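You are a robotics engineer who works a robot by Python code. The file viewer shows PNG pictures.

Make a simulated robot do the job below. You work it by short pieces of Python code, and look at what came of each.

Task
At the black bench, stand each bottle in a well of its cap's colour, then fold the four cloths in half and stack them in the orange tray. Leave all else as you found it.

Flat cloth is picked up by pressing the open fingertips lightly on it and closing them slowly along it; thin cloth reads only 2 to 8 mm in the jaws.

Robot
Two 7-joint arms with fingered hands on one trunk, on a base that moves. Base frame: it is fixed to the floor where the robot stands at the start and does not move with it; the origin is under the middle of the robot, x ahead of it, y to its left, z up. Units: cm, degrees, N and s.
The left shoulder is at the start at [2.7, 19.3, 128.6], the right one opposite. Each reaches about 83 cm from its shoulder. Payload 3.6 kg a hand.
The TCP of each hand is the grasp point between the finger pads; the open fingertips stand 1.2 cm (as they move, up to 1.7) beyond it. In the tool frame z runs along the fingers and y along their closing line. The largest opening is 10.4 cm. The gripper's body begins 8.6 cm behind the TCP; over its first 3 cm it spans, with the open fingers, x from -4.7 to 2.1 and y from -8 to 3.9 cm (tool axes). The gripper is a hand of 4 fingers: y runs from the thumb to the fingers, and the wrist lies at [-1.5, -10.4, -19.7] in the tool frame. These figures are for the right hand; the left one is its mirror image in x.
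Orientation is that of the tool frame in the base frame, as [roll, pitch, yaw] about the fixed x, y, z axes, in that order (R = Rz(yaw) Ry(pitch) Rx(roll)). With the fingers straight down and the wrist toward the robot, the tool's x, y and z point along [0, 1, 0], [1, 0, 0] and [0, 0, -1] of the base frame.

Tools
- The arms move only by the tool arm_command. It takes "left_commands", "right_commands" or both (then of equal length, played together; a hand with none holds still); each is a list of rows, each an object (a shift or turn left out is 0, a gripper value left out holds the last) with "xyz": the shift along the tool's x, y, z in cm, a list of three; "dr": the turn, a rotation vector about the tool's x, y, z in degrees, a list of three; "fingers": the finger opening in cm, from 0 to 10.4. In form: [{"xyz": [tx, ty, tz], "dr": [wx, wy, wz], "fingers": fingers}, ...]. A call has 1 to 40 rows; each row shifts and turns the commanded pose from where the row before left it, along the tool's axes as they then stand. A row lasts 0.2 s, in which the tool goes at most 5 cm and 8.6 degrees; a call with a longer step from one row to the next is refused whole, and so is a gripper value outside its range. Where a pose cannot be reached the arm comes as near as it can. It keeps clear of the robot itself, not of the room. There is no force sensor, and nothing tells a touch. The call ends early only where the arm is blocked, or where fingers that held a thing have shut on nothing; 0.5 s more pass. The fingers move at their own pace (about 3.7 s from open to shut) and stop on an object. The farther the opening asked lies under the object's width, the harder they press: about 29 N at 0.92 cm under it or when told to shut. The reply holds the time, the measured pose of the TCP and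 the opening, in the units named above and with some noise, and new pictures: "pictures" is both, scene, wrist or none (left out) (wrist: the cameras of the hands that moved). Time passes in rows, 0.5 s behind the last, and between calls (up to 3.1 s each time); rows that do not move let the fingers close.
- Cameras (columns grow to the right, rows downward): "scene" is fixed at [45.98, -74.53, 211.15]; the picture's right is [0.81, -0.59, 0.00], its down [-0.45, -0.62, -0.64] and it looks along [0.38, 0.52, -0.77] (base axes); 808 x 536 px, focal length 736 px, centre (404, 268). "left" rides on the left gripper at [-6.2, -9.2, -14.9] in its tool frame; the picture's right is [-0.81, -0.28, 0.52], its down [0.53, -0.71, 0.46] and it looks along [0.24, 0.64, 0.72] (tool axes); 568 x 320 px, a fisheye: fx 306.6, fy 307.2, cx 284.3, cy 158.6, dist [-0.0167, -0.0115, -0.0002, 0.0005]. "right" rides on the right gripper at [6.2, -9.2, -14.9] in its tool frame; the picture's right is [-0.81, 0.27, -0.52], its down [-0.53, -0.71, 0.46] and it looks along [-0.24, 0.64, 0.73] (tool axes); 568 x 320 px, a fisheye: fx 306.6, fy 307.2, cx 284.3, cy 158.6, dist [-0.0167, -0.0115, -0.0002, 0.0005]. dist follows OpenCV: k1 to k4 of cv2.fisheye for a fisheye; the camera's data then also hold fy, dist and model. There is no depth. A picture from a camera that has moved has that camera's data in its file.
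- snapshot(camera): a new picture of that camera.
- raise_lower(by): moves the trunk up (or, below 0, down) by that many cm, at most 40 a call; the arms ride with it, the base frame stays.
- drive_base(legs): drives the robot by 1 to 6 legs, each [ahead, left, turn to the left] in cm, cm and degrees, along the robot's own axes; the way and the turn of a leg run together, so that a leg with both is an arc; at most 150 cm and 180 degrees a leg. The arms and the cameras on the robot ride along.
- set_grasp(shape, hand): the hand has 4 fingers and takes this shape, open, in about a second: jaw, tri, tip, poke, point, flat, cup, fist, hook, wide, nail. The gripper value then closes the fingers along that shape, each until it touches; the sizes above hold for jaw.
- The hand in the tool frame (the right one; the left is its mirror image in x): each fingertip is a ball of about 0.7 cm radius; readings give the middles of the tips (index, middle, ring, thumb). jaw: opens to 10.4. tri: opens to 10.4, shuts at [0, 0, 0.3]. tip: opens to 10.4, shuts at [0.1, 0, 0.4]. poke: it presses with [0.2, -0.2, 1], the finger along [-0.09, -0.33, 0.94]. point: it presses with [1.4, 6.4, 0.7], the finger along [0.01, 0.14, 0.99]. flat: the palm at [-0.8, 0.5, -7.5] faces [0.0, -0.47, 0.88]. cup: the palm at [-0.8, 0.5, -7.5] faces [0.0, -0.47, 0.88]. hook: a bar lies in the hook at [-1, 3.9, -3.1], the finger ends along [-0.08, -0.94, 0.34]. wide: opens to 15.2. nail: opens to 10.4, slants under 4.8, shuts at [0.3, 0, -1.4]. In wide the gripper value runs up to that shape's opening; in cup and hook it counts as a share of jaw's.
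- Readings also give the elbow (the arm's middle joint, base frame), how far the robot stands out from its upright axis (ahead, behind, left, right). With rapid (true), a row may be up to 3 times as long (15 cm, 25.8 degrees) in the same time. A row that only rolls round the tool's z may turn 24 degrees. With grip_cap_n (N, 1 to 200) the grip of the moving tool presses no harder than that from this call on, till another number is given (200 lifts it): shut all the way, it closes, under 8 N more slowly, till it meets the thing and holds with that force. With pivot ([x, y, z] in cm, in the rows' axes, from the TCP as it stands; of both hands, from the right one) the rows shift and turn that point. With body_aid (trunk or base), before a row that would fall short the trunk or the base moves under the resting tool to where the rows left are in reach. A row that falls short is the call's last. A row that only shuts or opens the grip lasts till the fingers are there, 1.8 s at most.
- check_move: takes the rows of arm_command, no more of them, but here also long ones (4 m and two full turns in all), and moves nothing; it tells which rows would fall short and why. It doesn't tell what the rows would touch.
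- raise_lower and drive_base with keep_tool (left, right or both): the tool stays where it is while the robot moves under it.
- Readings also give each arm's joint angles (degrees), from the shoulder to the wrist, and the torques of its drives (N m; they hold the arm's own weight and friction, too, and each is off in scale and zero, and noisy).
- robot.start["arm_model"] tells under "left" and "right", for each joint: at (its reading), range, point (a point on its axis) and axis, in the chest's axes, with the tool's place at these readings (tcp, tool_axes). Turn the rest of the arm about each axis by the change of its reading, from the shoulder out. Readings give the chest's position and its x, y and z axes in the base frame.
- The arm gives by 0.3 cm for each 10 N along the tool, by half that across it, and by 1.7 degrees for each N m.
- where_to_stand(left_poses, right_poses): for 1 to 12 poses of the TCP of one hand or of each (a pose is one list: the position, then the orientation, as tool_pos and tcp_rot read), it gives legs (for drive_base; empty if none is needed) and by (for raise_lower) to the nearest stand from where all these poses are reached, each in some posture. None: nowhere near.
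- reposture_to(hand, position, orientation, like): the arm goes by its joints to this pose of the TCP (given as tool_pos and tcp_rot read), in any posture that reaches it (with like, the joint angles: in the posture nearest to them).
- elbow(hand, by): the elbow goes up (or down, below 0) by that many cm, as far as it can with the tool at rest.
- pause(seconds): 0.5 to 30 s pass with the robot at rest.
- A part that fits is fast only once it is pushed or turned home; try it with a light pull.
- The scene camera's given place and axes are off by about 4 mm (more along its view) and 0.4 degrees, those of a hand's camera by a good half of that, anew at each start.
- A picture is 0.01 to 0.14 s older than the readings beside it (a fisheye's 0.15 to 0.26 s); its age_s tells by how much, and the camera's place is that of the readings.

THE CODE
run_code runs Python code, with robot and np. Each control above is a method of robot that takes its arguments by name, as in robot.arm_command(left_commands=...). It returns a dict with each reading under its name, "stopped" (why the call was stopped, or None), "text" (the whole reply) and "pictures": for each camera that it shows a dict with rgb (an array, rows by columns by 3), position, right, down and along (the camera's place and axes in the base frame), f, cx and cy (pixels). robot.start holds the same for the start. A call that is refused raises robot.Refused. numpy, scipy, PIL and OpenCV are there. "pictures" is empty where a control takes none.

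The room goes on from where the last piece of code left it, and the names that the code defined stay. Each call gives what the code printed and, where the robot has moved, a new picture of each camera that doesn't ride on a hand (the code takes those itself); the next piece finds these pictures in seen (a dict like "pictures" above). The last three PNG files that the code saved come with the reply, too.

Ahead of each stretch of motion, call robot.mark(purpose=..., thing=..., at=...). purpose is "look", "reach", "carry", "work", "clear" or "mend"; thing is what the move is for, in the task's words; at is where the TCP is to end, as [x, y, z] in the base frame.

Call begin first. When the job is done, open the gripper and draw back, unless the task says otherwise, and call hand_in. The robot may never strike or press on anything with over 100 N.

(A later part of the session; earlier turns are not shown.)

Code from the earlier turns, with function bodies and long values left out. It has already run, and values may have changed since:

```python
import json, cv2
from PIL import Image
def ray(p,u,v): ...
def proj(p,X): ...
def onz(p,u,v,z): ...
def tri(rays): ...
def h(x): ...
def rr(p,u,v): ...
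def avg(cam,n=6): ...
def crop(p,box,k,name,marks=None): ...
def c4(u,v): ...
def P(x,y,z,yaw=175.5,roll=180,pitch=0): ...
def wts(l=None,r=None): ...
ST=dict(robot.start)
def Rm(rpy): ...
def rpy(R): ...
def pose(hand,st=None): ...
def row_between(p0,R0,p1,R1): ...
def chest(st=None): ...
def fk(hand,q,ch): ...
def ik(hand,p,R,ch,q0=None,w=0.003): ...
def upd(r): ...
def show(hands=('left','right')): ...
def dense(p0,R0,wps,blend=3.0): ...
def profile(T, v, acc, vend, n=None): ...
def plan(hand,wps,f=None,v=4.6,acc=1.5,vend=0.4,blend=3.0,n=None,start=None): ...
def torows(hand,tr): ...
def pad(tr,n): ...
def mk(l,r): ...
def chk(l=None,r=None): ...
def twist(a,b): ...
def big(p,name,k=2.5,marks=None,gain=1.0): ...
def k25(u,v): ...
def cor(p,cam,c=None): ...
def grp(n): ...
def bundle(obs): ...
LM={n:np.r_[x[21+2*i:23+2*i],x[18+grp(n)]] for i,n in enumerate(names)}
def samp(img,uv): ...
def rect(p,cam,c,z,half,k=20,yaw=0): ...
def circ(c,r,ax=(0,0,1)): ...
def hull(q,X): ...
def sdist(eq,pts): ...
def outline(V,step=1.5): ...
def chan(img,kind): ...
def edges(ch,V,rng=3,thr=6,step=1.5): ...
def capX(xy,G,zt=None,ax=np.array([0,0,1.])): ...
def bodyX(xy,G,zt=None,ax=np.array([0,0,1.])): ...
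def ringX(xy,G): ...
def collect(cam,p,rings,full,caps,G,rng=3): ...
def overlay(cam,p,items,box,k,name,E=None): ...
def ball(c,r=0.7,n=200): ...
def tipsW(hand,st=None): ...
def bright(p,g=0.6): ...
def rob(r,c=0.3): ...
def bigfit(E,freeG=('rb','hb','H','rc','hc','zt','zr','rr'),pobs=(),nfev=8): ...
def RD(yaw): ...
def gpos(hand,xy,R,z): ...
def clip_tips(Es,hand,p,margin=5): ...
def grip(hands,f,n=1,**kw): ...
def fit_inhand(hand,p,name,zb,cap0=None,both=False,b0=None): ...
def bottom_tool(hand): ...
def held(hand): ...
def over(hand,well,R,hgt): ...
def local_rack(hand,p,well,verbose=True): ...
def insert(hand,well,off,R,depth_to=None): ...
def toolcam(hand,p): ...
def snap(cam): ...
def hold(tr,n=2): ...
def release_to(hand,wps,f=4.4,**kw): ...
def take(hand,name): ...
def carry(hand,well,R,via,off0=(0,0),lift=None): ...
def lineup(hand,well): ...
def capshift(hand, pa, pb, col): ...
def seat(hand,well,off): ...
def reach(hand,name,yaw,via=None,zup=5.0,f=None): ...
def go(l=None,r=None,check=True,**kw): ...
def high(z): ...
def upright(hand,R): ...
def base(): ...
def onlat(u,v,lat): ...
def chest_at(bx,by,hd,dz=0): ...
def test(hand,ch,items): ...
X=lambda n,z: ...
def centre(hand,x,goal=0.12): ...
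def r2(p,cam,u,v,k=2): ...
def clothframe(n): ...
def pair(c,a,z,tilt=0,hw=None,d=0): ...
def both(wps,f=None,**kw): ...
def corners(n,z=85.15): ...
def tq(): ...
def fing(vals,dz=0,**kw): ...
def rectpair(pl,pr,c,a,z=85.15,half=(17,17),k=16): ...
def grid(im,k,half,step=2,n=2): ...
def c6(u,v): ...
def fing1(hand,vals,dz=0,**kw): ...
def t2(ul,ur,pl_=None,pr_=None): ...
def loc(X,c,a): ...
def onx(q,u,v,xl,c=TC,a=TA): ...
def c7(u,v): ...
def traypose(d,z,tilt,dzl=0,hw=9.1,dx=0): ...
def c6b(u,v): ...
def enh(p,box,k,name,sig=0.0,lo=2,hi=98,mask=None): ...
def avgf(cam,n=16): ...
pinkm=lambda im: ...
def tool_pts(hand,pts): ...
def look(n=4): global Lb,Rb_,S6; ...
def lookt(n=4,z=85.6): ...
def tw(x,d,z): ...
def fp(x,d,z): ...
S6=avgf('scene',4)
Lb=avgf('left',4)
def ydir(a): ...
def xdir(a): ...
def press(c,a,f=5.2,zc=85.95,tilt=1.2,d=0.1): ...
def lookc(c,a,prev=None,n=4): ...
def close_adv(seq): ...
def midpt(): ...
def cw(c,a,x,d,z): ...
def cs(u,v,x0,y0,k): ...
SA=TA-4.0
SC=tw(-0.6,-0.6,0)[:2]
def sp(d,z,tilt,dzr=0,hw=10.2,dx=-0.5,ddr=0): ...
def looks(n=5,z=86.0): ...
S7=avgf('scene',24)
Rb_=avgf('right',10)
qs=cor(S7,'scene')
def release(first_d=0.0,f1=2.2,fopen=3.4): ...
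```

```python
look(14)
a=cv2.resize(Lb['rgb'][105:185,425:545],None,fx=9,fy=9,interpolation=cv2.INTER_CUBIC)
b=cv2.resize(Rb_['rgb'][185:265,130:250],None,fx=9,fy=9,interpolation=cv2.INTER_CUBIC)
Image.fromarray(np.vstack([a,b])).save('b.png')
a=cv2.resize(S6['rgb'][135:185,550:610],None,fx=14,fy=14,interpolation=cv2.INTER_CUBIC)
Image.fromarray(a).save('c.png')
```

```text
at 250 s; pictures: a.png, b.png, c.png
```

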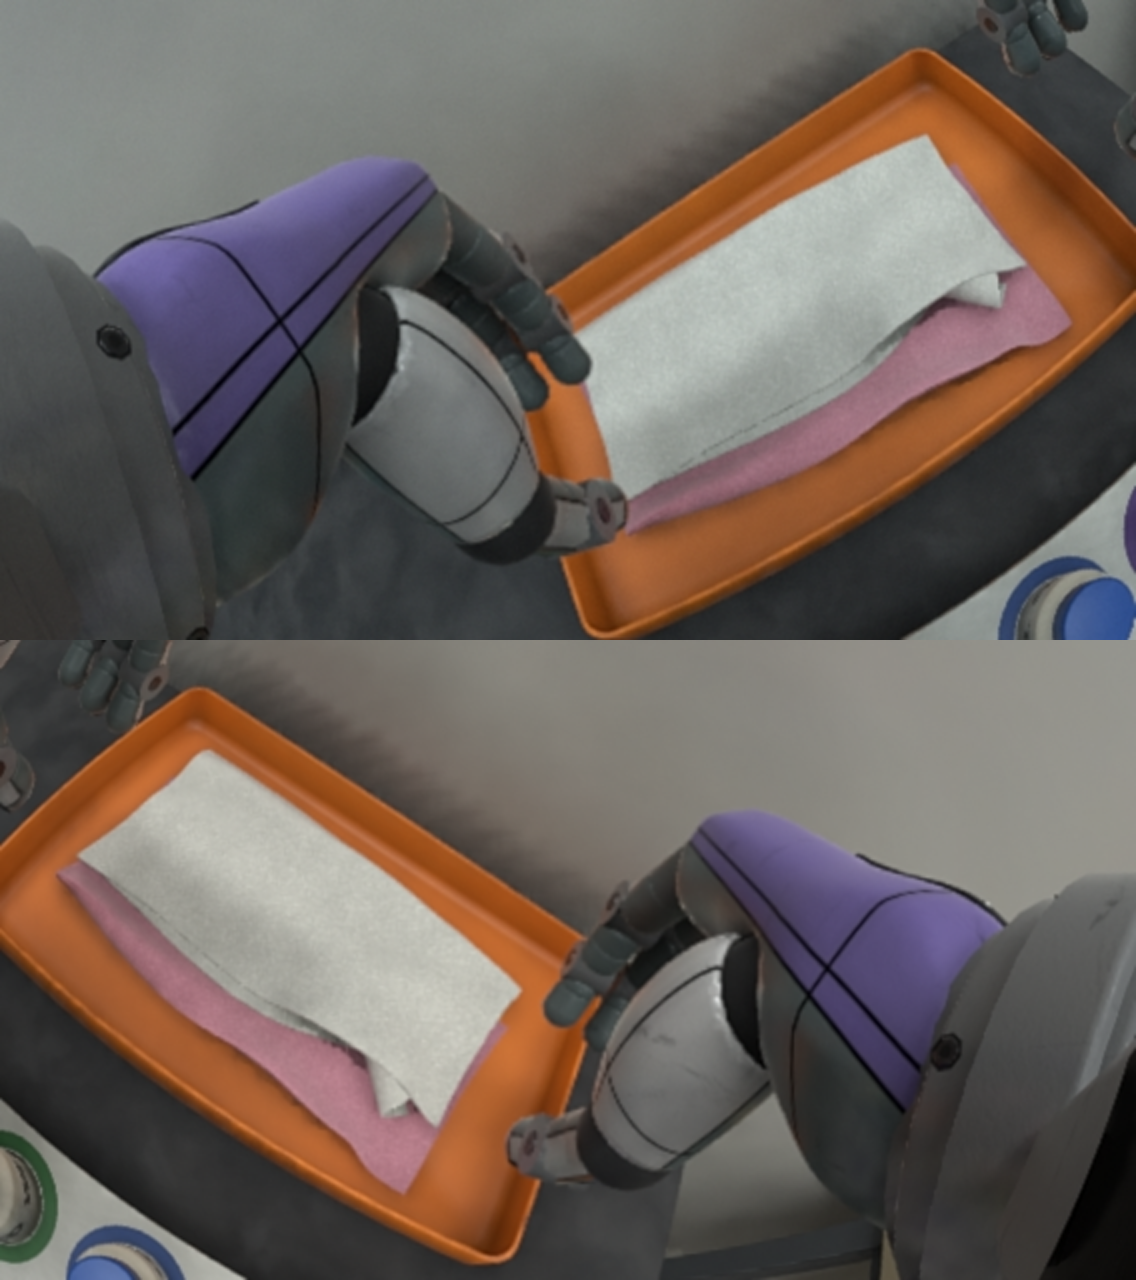

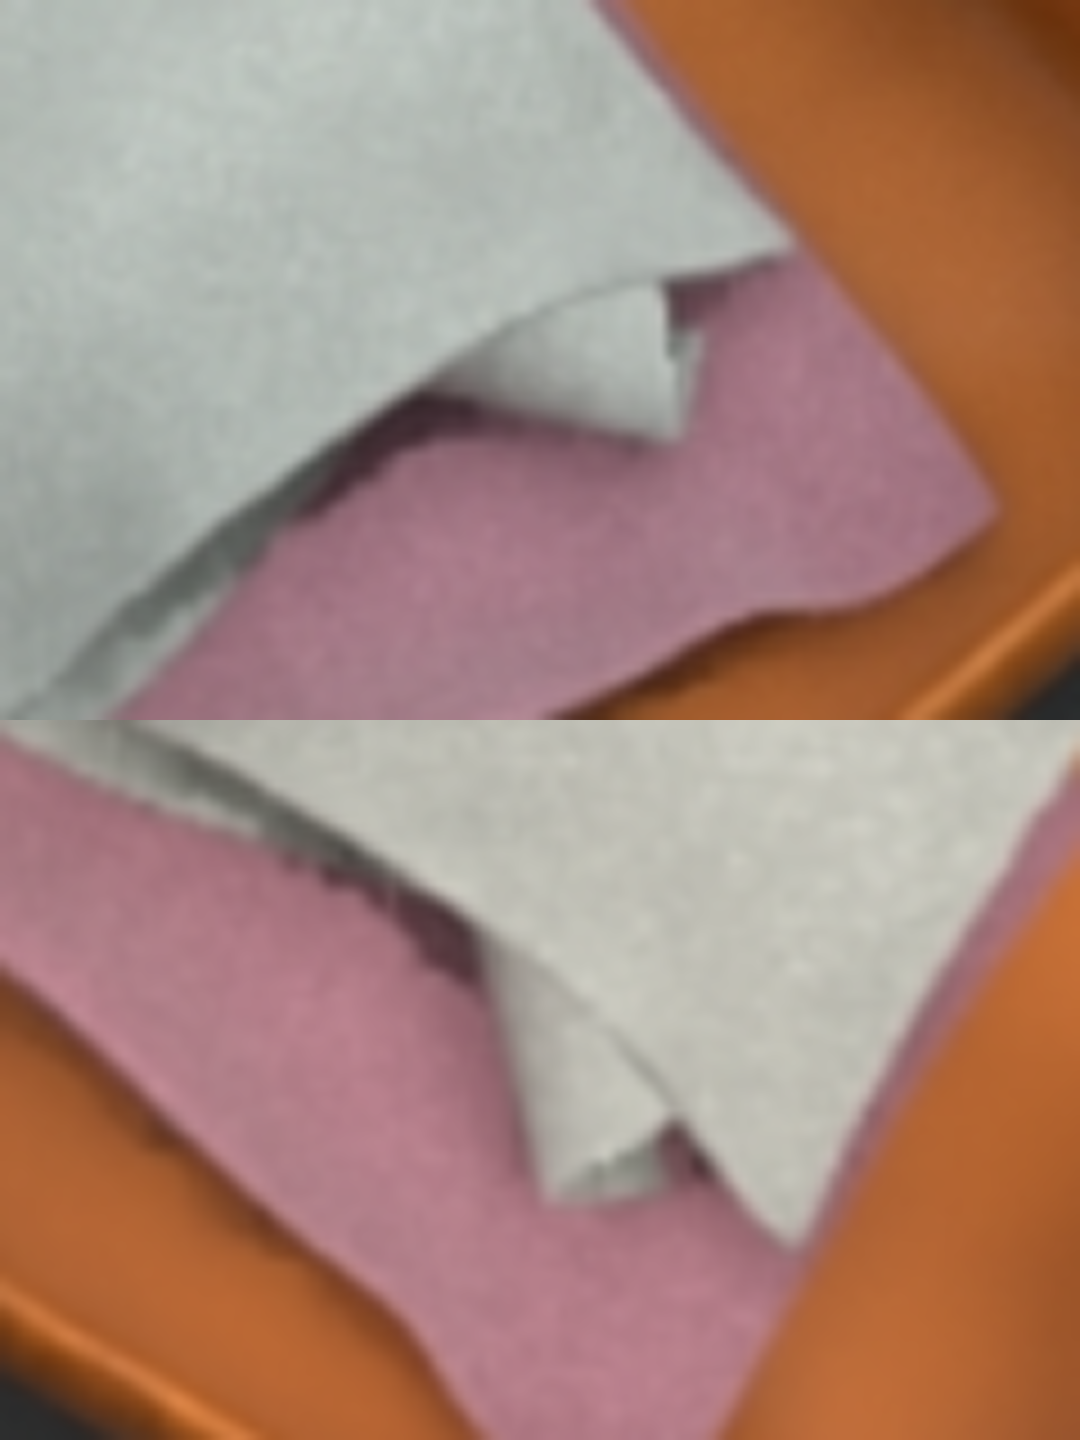

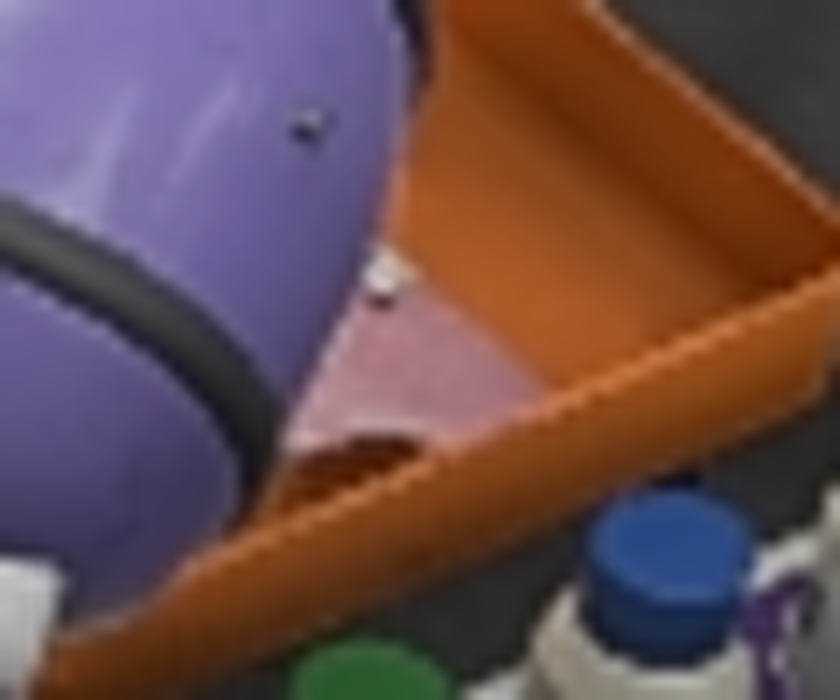

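```python
Image.fromarray(cv2.resize(bright(S6,0.8)['rgb'] if isinstance(bright(S6,0.8),dict) else bright(S6,0.8),None,fx=2,fy=2,interpolation=cv2.INTER_CUBIC)).save('a.png')
print(clothframe('teal'),clothframe('tan'))
for n in('teal','tan'):
    c,a=clothframe(n); print(n,[np.round(loc(np.r_[LM[f'{n}{i}'][:2],0],c,a)[:2],2) for i in range(4)])
```

```text
(array([ 72.92, -12.46]), np.float64(-7.986155431913524)) (array([75.29, 17.04]), np.float64(-3.900696716223075))
teal [array([-12.83,  12.44]), array([12.99, 12.68]), array([ 12.86, -12.52]), array([-13.02, -12.6 ])]
tan [array([-12.87,  12.58]), array([13.06, 12.76]), array([ 12.79, -12.57]), array([-12.98, -12.76])]
at 250 s; pictures: a.png
```

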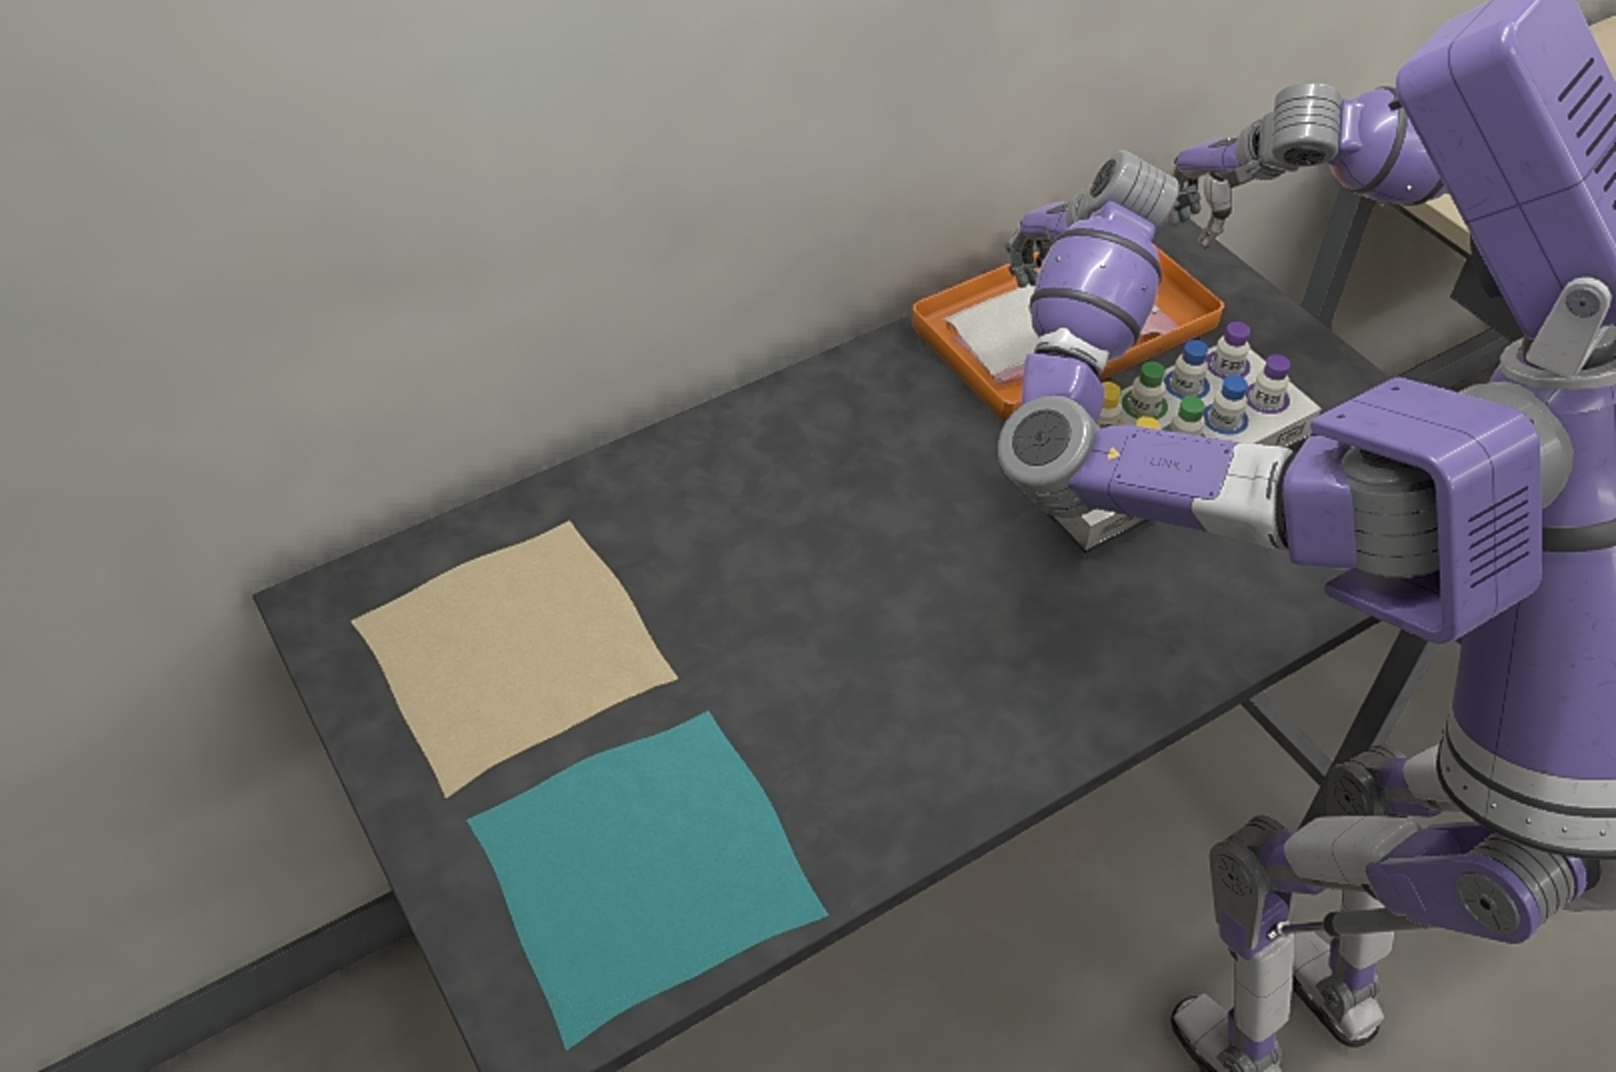

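```python
cT,aT=clothframe('teal'); cT=cT+0.35*xdir(aT)
tgt=np.r_[cT-48*ydir(aT),90+aT]
cur=ST['robot x, y, heading']; leg=twist(cur,tgt); print(tgt,leg)
robot.mark(purpose='reach',thing='teal cloth',at=[float(cT[0]),float(cT[1]),86.0])
o=upd(robot.drive_base(legs=[leg])); print(o['stopped']); show()
imT=lookc(cT,aT)
```

```text
[ 66.6  -60.04  82.01] [-22.916065375566696, 83.13132390279104, -3.086155431913511]
None
left [65.67, 0.3, 100.52] [-179.6, -0.2, 172.0] w 3.5 q [89.5, 28.5, -52.0, 97.6, 38.6, -92.9, 48.2] el [40.3, -23.7, 108.8]
right [85.87, -2.42, 100.54] [179.9, 0.0, 172.0] w 3.29 q [99.7, 33.9, -67.0, 98.1, 46.7, -85.5, 57.2] el [106.3, -32.3, 113.2]
t 257.4 base [67.6, -60.76, 82.5] chest [68.41, -55.94, 120.56] [0.1195, 0.8935, -0.4329] [-42.9, 10.8] [66.0, 26.0, 40.0, 42.0]
at 257 s; pictures: scene, a.png, c.png
```

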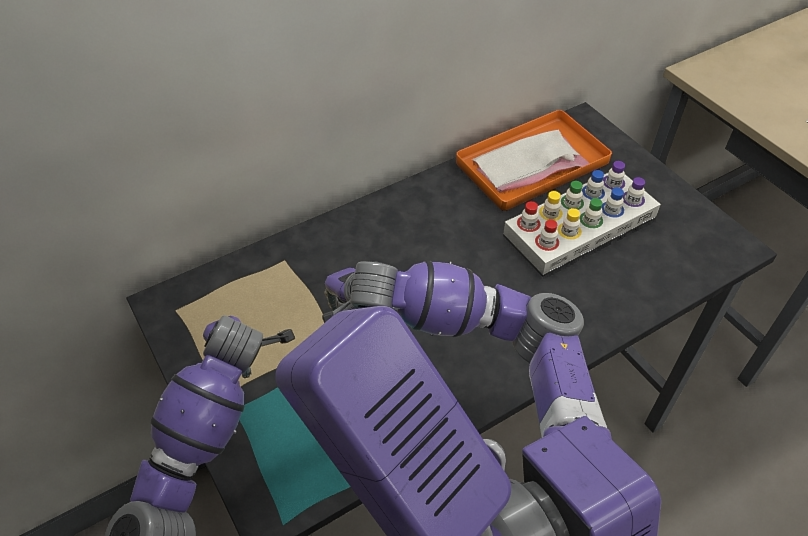

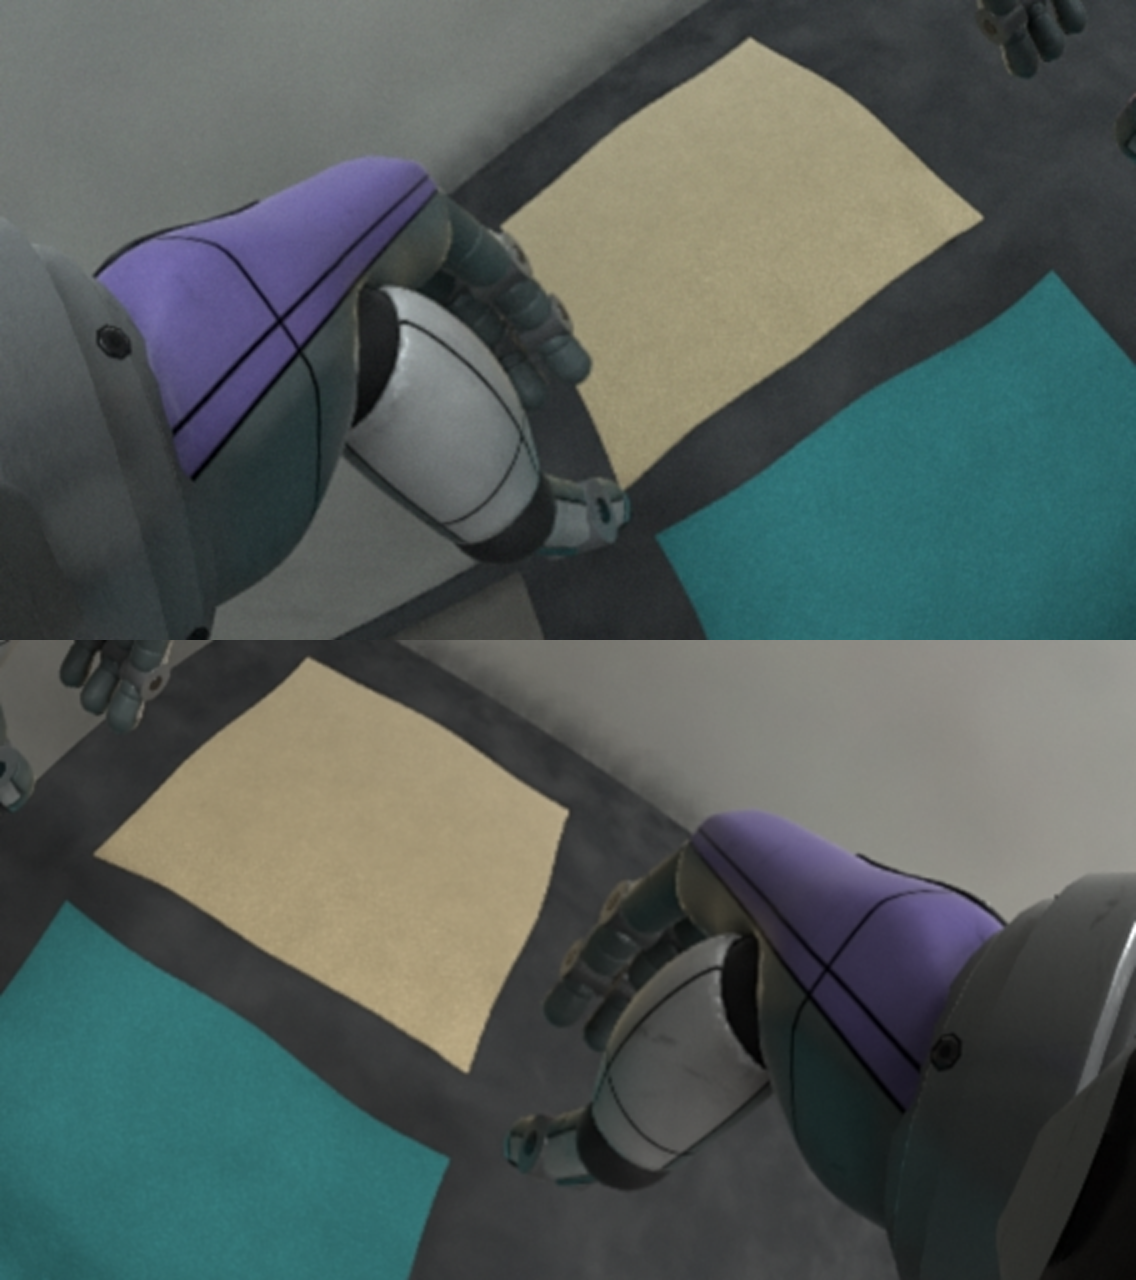

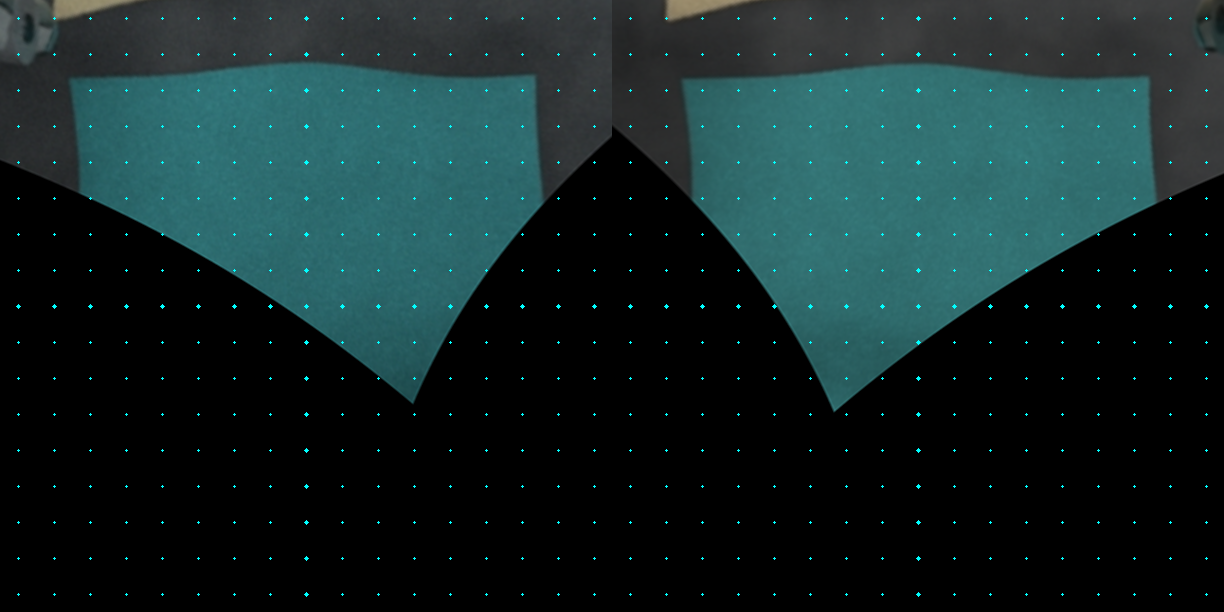

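```python
tq()
crop(bright(S6,0.8),(440,95,680,285),5,'b.png')
for tilt in (0,1.2):
    Lp,Rp=pair(cT,aT,85.95,tilt,d=0.5)
    for hd,(p,R) in (('left',Lp),('right',Rp)):
        print(tilt,hd,[np.round(loc(p+R@np.array(t),cT,aT),2) for t in ST[hd+'_fingertips']])
print(t2((750,38),(308,657-640)),t2((983,217),(468,1073-640)),t2((1052,270),(449,1158-640)),t2((656,537),(66,901-640)))
print([LM[k] for k in('tan0','tan1','tan2','tan3','teal0','teal1')])
```

```text
left z 100.52 tq [16.82, 0.97, 6.17, 2.84, -0.45, 0.33, 0.11] tips [[-0.66, 2.39, 0.39], [1.16, 2.48, 0.42], [2.71, 2.42, 0.04], [-0.07, -2.48, 0.24]]
  right z 100.54 tq [15.76, 1.33, 6.83, 2.2, -0.57, 0.35, 0.18] tips [[0.58, 2.42, 0.33], [-1.06, 2.44, 0.47], [-2.74, 2.36, 0.07], [0.0, -2.44, 0.33]]
0 left [array([-9.54,  2.89, 85.56]), array([-11.36,   2.98,  85.53]), array([-12.91,   2.92,  85.91]), array([-10.13,  -1.98,  85.71])]
0 right [array([ 9.62,  2.92, 85.62]), array([11.26,  2.94, 85.48]), array([12.94,  2.86, 85.88]), array([10.2 , -1.94, 85.62])]
1.2 left [array([-9.54,  2.9 , 85.61]), array([-11.36,   2.99,  85.58]), array([-12.91,   2.92,  85.96]), array([-10.13,  -1.97,  85.66])]
1.2 right [array([ 9.62,  2.93, 85.67]), array([11.26,  2.95, 85.53]), array([12.94,  2.86, 85.93]), array([10.2 , -1.93, 85.57])]
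(array([ 74.77,  -0.9 , 108.26]), [0.04, 0.04]) (array([87.68,  3.83, 84.53]), [0.04, 0.04]) (array([87.81, -1.56, 84.88]), [0.03, 0.03]) (array([61.99,  1.79, 84.98]), [0.02, 0.02])
[array([63.31, 30.46, 85.2 ]), array([89.19, 28.88, 85.2 ]), array([87.2 ,  3.63, 85.2 ]), array([61.48,  5.19, 85.2 ]), array([61.95,  1.64, 85.2 ]), array([87.55, -1.7 , 85.2 ])]
at 257 s; pictures: b.png
```

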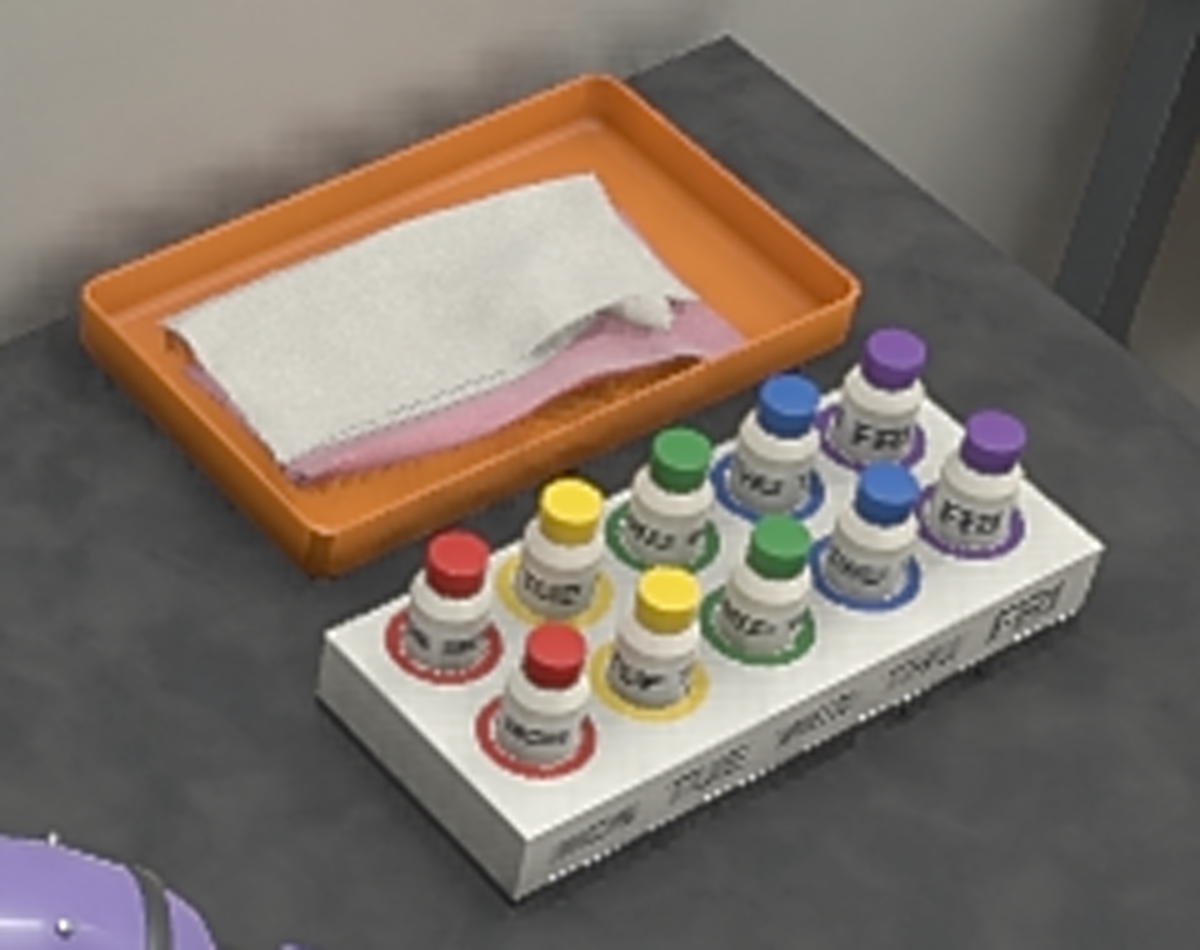

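```python
robot.mark(purpose='reach',thing='teal cloth',at=[float(x) for x in cw(cT,aT,0,0.55,86.0)])
l,r=both([pair(cT,aT,93,1.2,d=1.5),pair(cT,aT,89,1.2,d=0.55),pair(cT,aT,86.7,1.2,d=0.55)],blend=3,vend=0.5,f=3.0)
for z in(86.3,85.95,85.95):
    Lp,Rp=pair(cT,aT,z,1.2,d=0.55); l.append([*Lp,None]); r.append([*Rp,None])
go(l,r); tq()
def tl(c,a):
    for hd in('left','right'): print(hd,[np.round(loc(t,c,a),2).tolist() for t in tipsW(hd)])
tl(cT,aT)
imT=lookc(cT,aT)
```

```text
check: ['every row is in reach']
left rows 11 err [-0.08 -0.07  0.27] 0.17 w 3.14
right rows 11 err [-0.09 -0.05  0.35] 0.1 w 2.96
  left z 86.22 tq [10.42, 2.48, 4.22, 2.87, -0.06, -0.03, 0.05] tips [[-0.6, 2.19, 0.34], [1.14, 2.24, 0.42], [2.8, 2.23, 0.03], [-0.05, -2.21, 0.2]]
  right z 86.3 tq [9.52, 2.01, 4.57, 2.44, -0.21, -0.04, 0.09] tips [[0.6, 2.13, 0.39], [-1.03, 2.12, 0.42], [-2.72, 2.15, 0.02], [-0.03, -2.31, 0.35]]
left [[-9.67, 2.67, 85.92], [-11.41, 2.72, 85.85], [-13.07, 2.7, 86.24], [-10.21, -1.73, 85.98]]
right [[9.52, 2.63, 85.95], [11.15, 2.62, 85.93], [12.84, 2.64, 86.33], [10.15, -1.82, 85.9]]
at 260 s; pictures: scene, a.png, c.png
```

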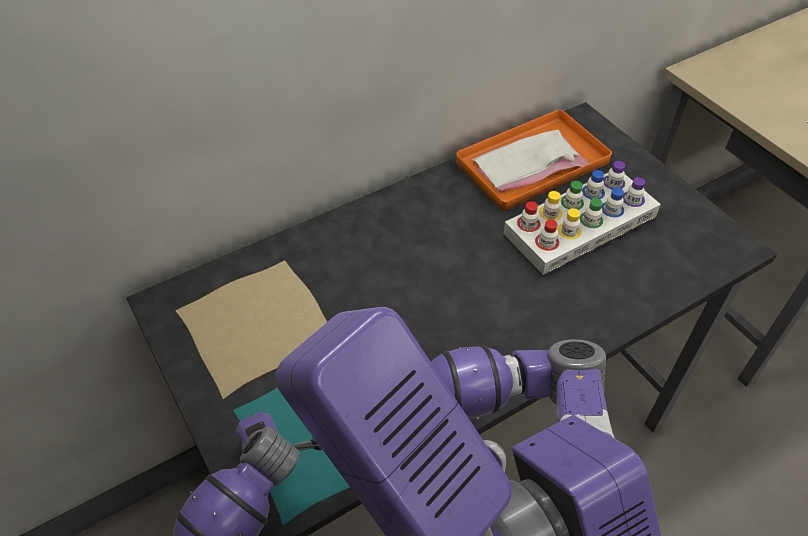

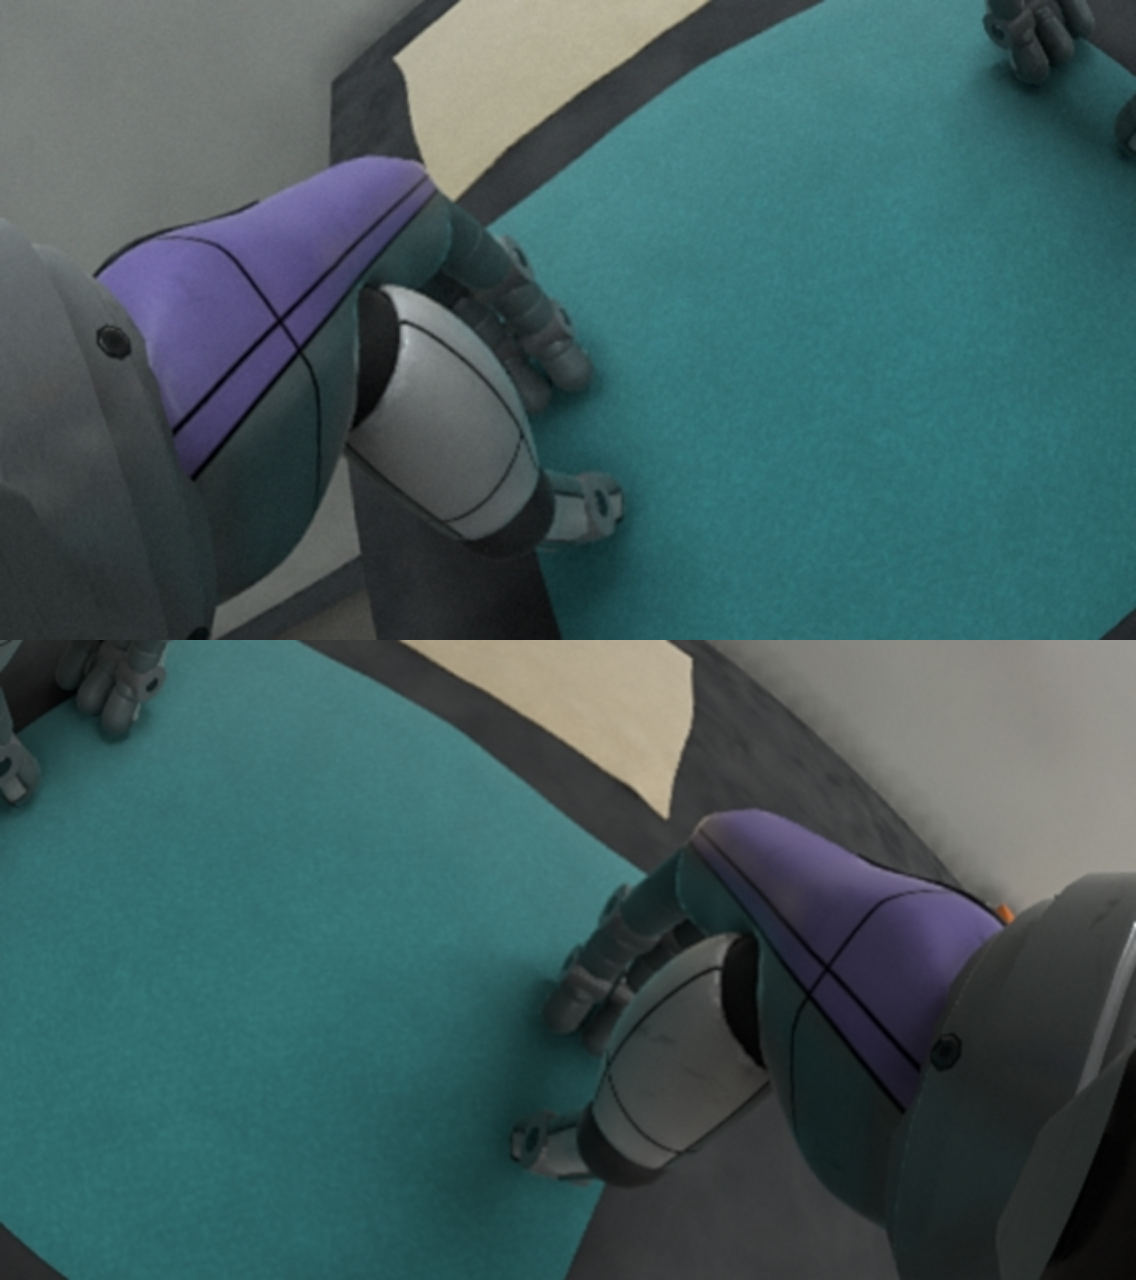

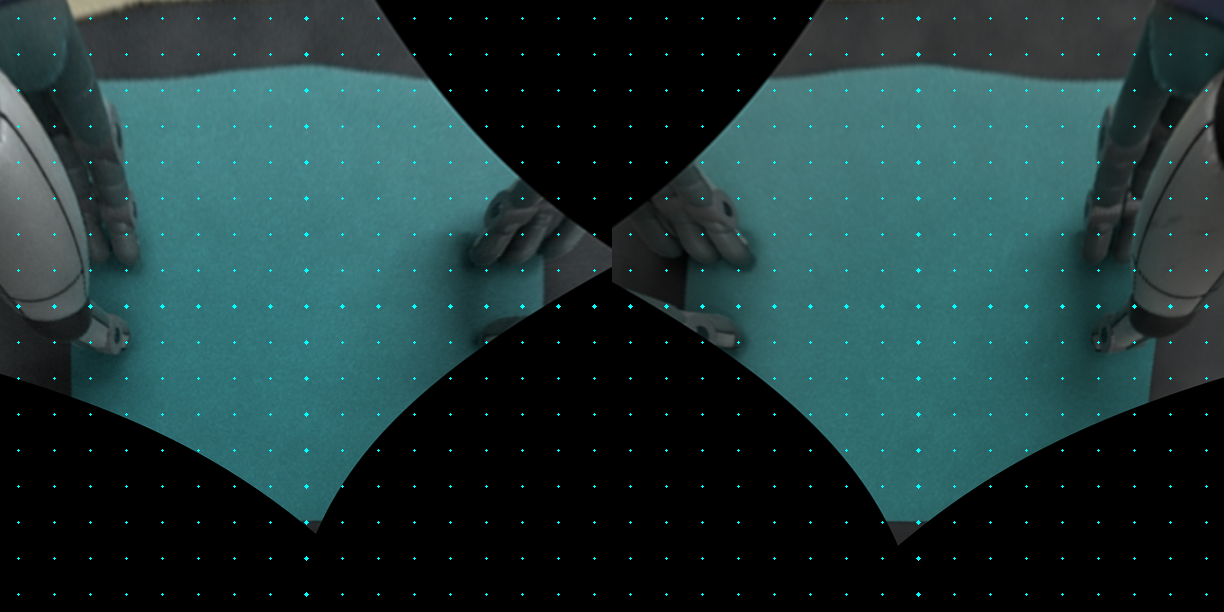

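```python
robot.mark(purpose='work',thing='teal cloth',at=[float(x) for x in cw(cT,aT,0,1.0,86.0)])
close_adv([(2.65,0.175),(2.3,0.175),(1.95,0.175),(1.6,0.175),(1.6,0),(1.6,0)])
tl(cT,aT)
imT2=lookc(cT,aT,imT)
```

```text
w 1.62 1.58
  left z 86.21 tq [9.82, 2.51, 4.02, 2.68, 0.13, -0.04, 0.03] tips [[-0.6, 1.5, 0.39], [1.03, 1.42, 0.43], [2.8, 1.65, -0.08], [-0.01, -1.5, 0.22]]
  right z 86.08 tq [10.63, 2.8, 5.08, 3.03, -0.18, -0.04, 0.17] tips [[0.54, 0.97, 0.19], [-1.14, 1.4, 0.31], [-2.65, 1.37, 0.08], [0.06, -0.79, 0.09]]
left [[-9.64, 2.71, 85.85], [-11.27, 2.63, 85.81], [-13.04, 2.85, 86.32], [-10.23, -0.29, 85.96]]
right [[9.56, 2.15, 85.91], [11.24, 2.58, 85.8], [12.75, 2.54, 86.03], [10.04, 0.38, 85.97]]
at 262 s; pictures: scene, a.png, c.png
```

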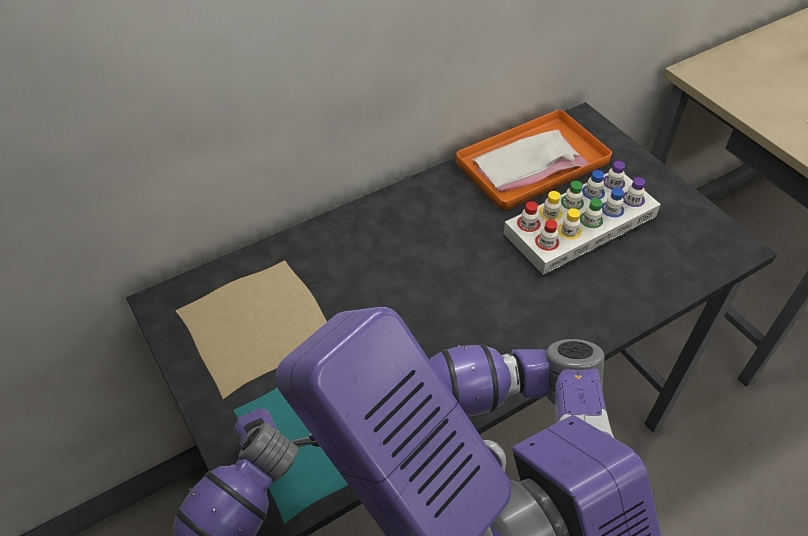

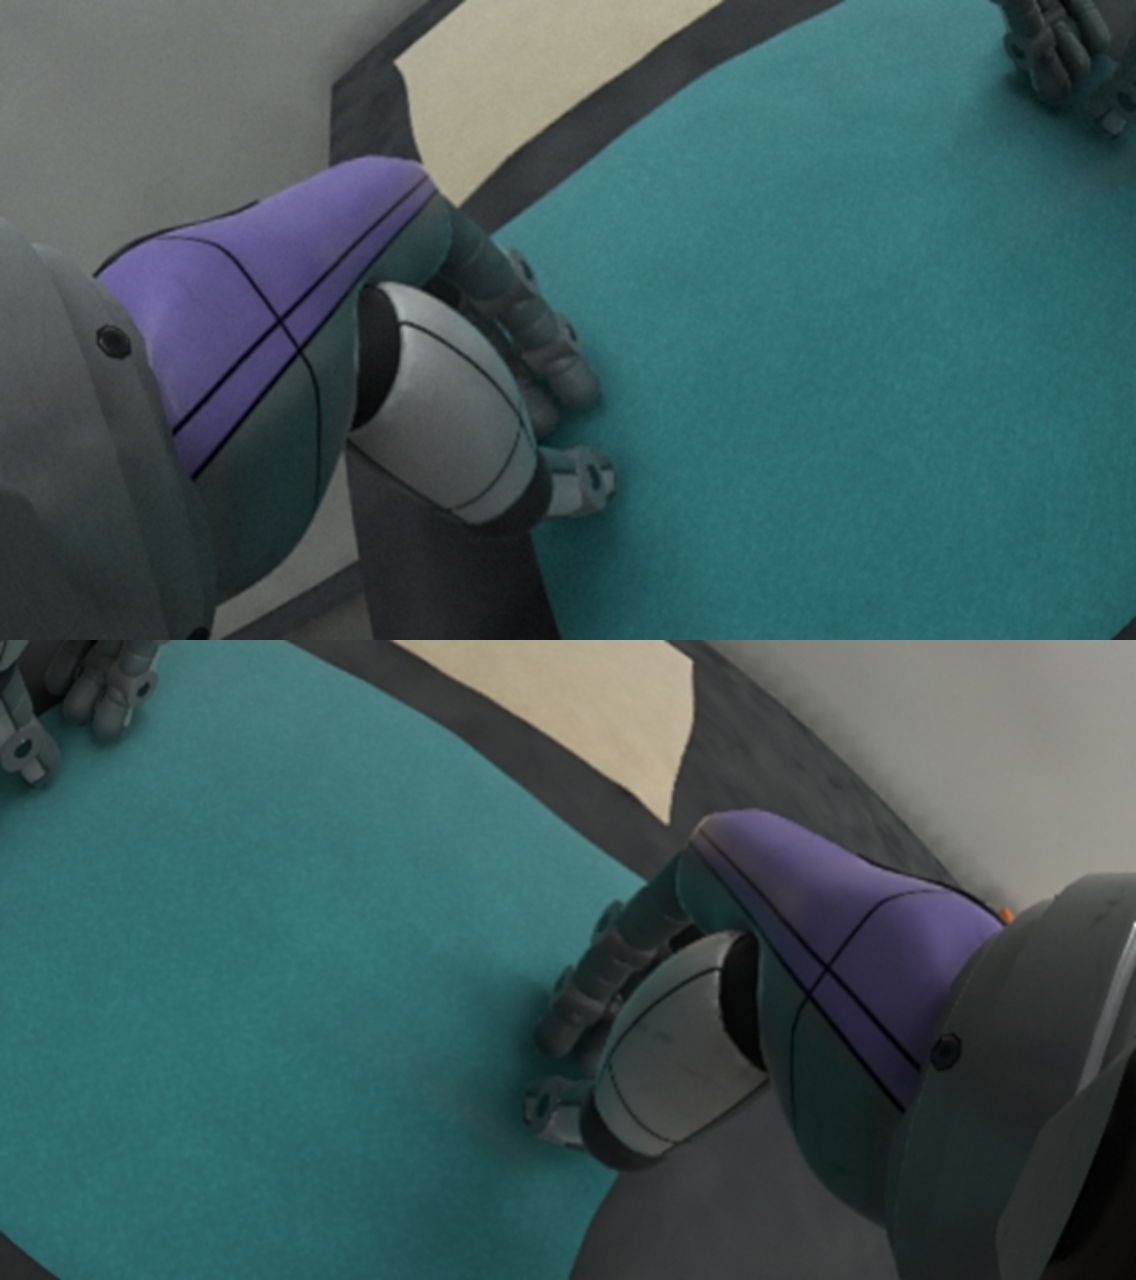

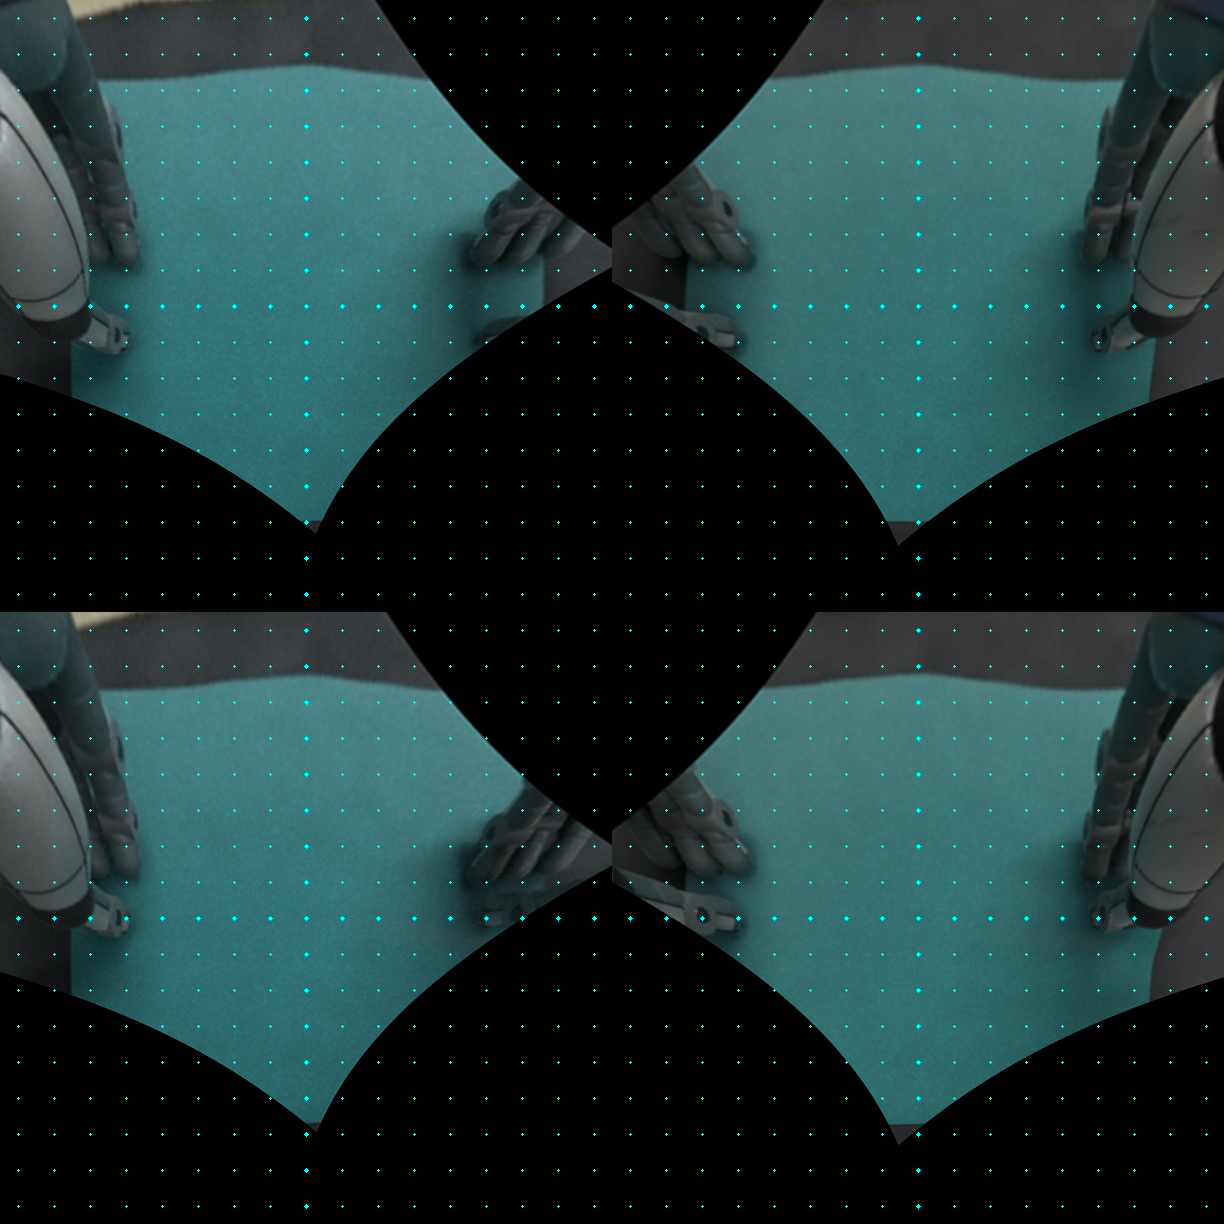

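```python
look(14)
def gam(im,g=0.6): return (255*(im/255.)**g).astype(np.uint8)
def zz():
    f=lambda p,x0,y0,w=110,h=90,k=6: gam(cv2.resize(p['rgb'][y0:y0+h,x0:x0+w],None,fx=k,fy=k,interpolation=cv2.INTER_CUBIC))
    top=np.hstack([f(Rb_,0,10),f(Lb,458,5)]); bot=np.hstack([f(Lb,240,175),f(Rb_,218,175)])
    Image.fromarray(np.vstack([top,bot])).save('b.png')
zz()
```

```text
at 262 s; pictures: a.png, b.png
```

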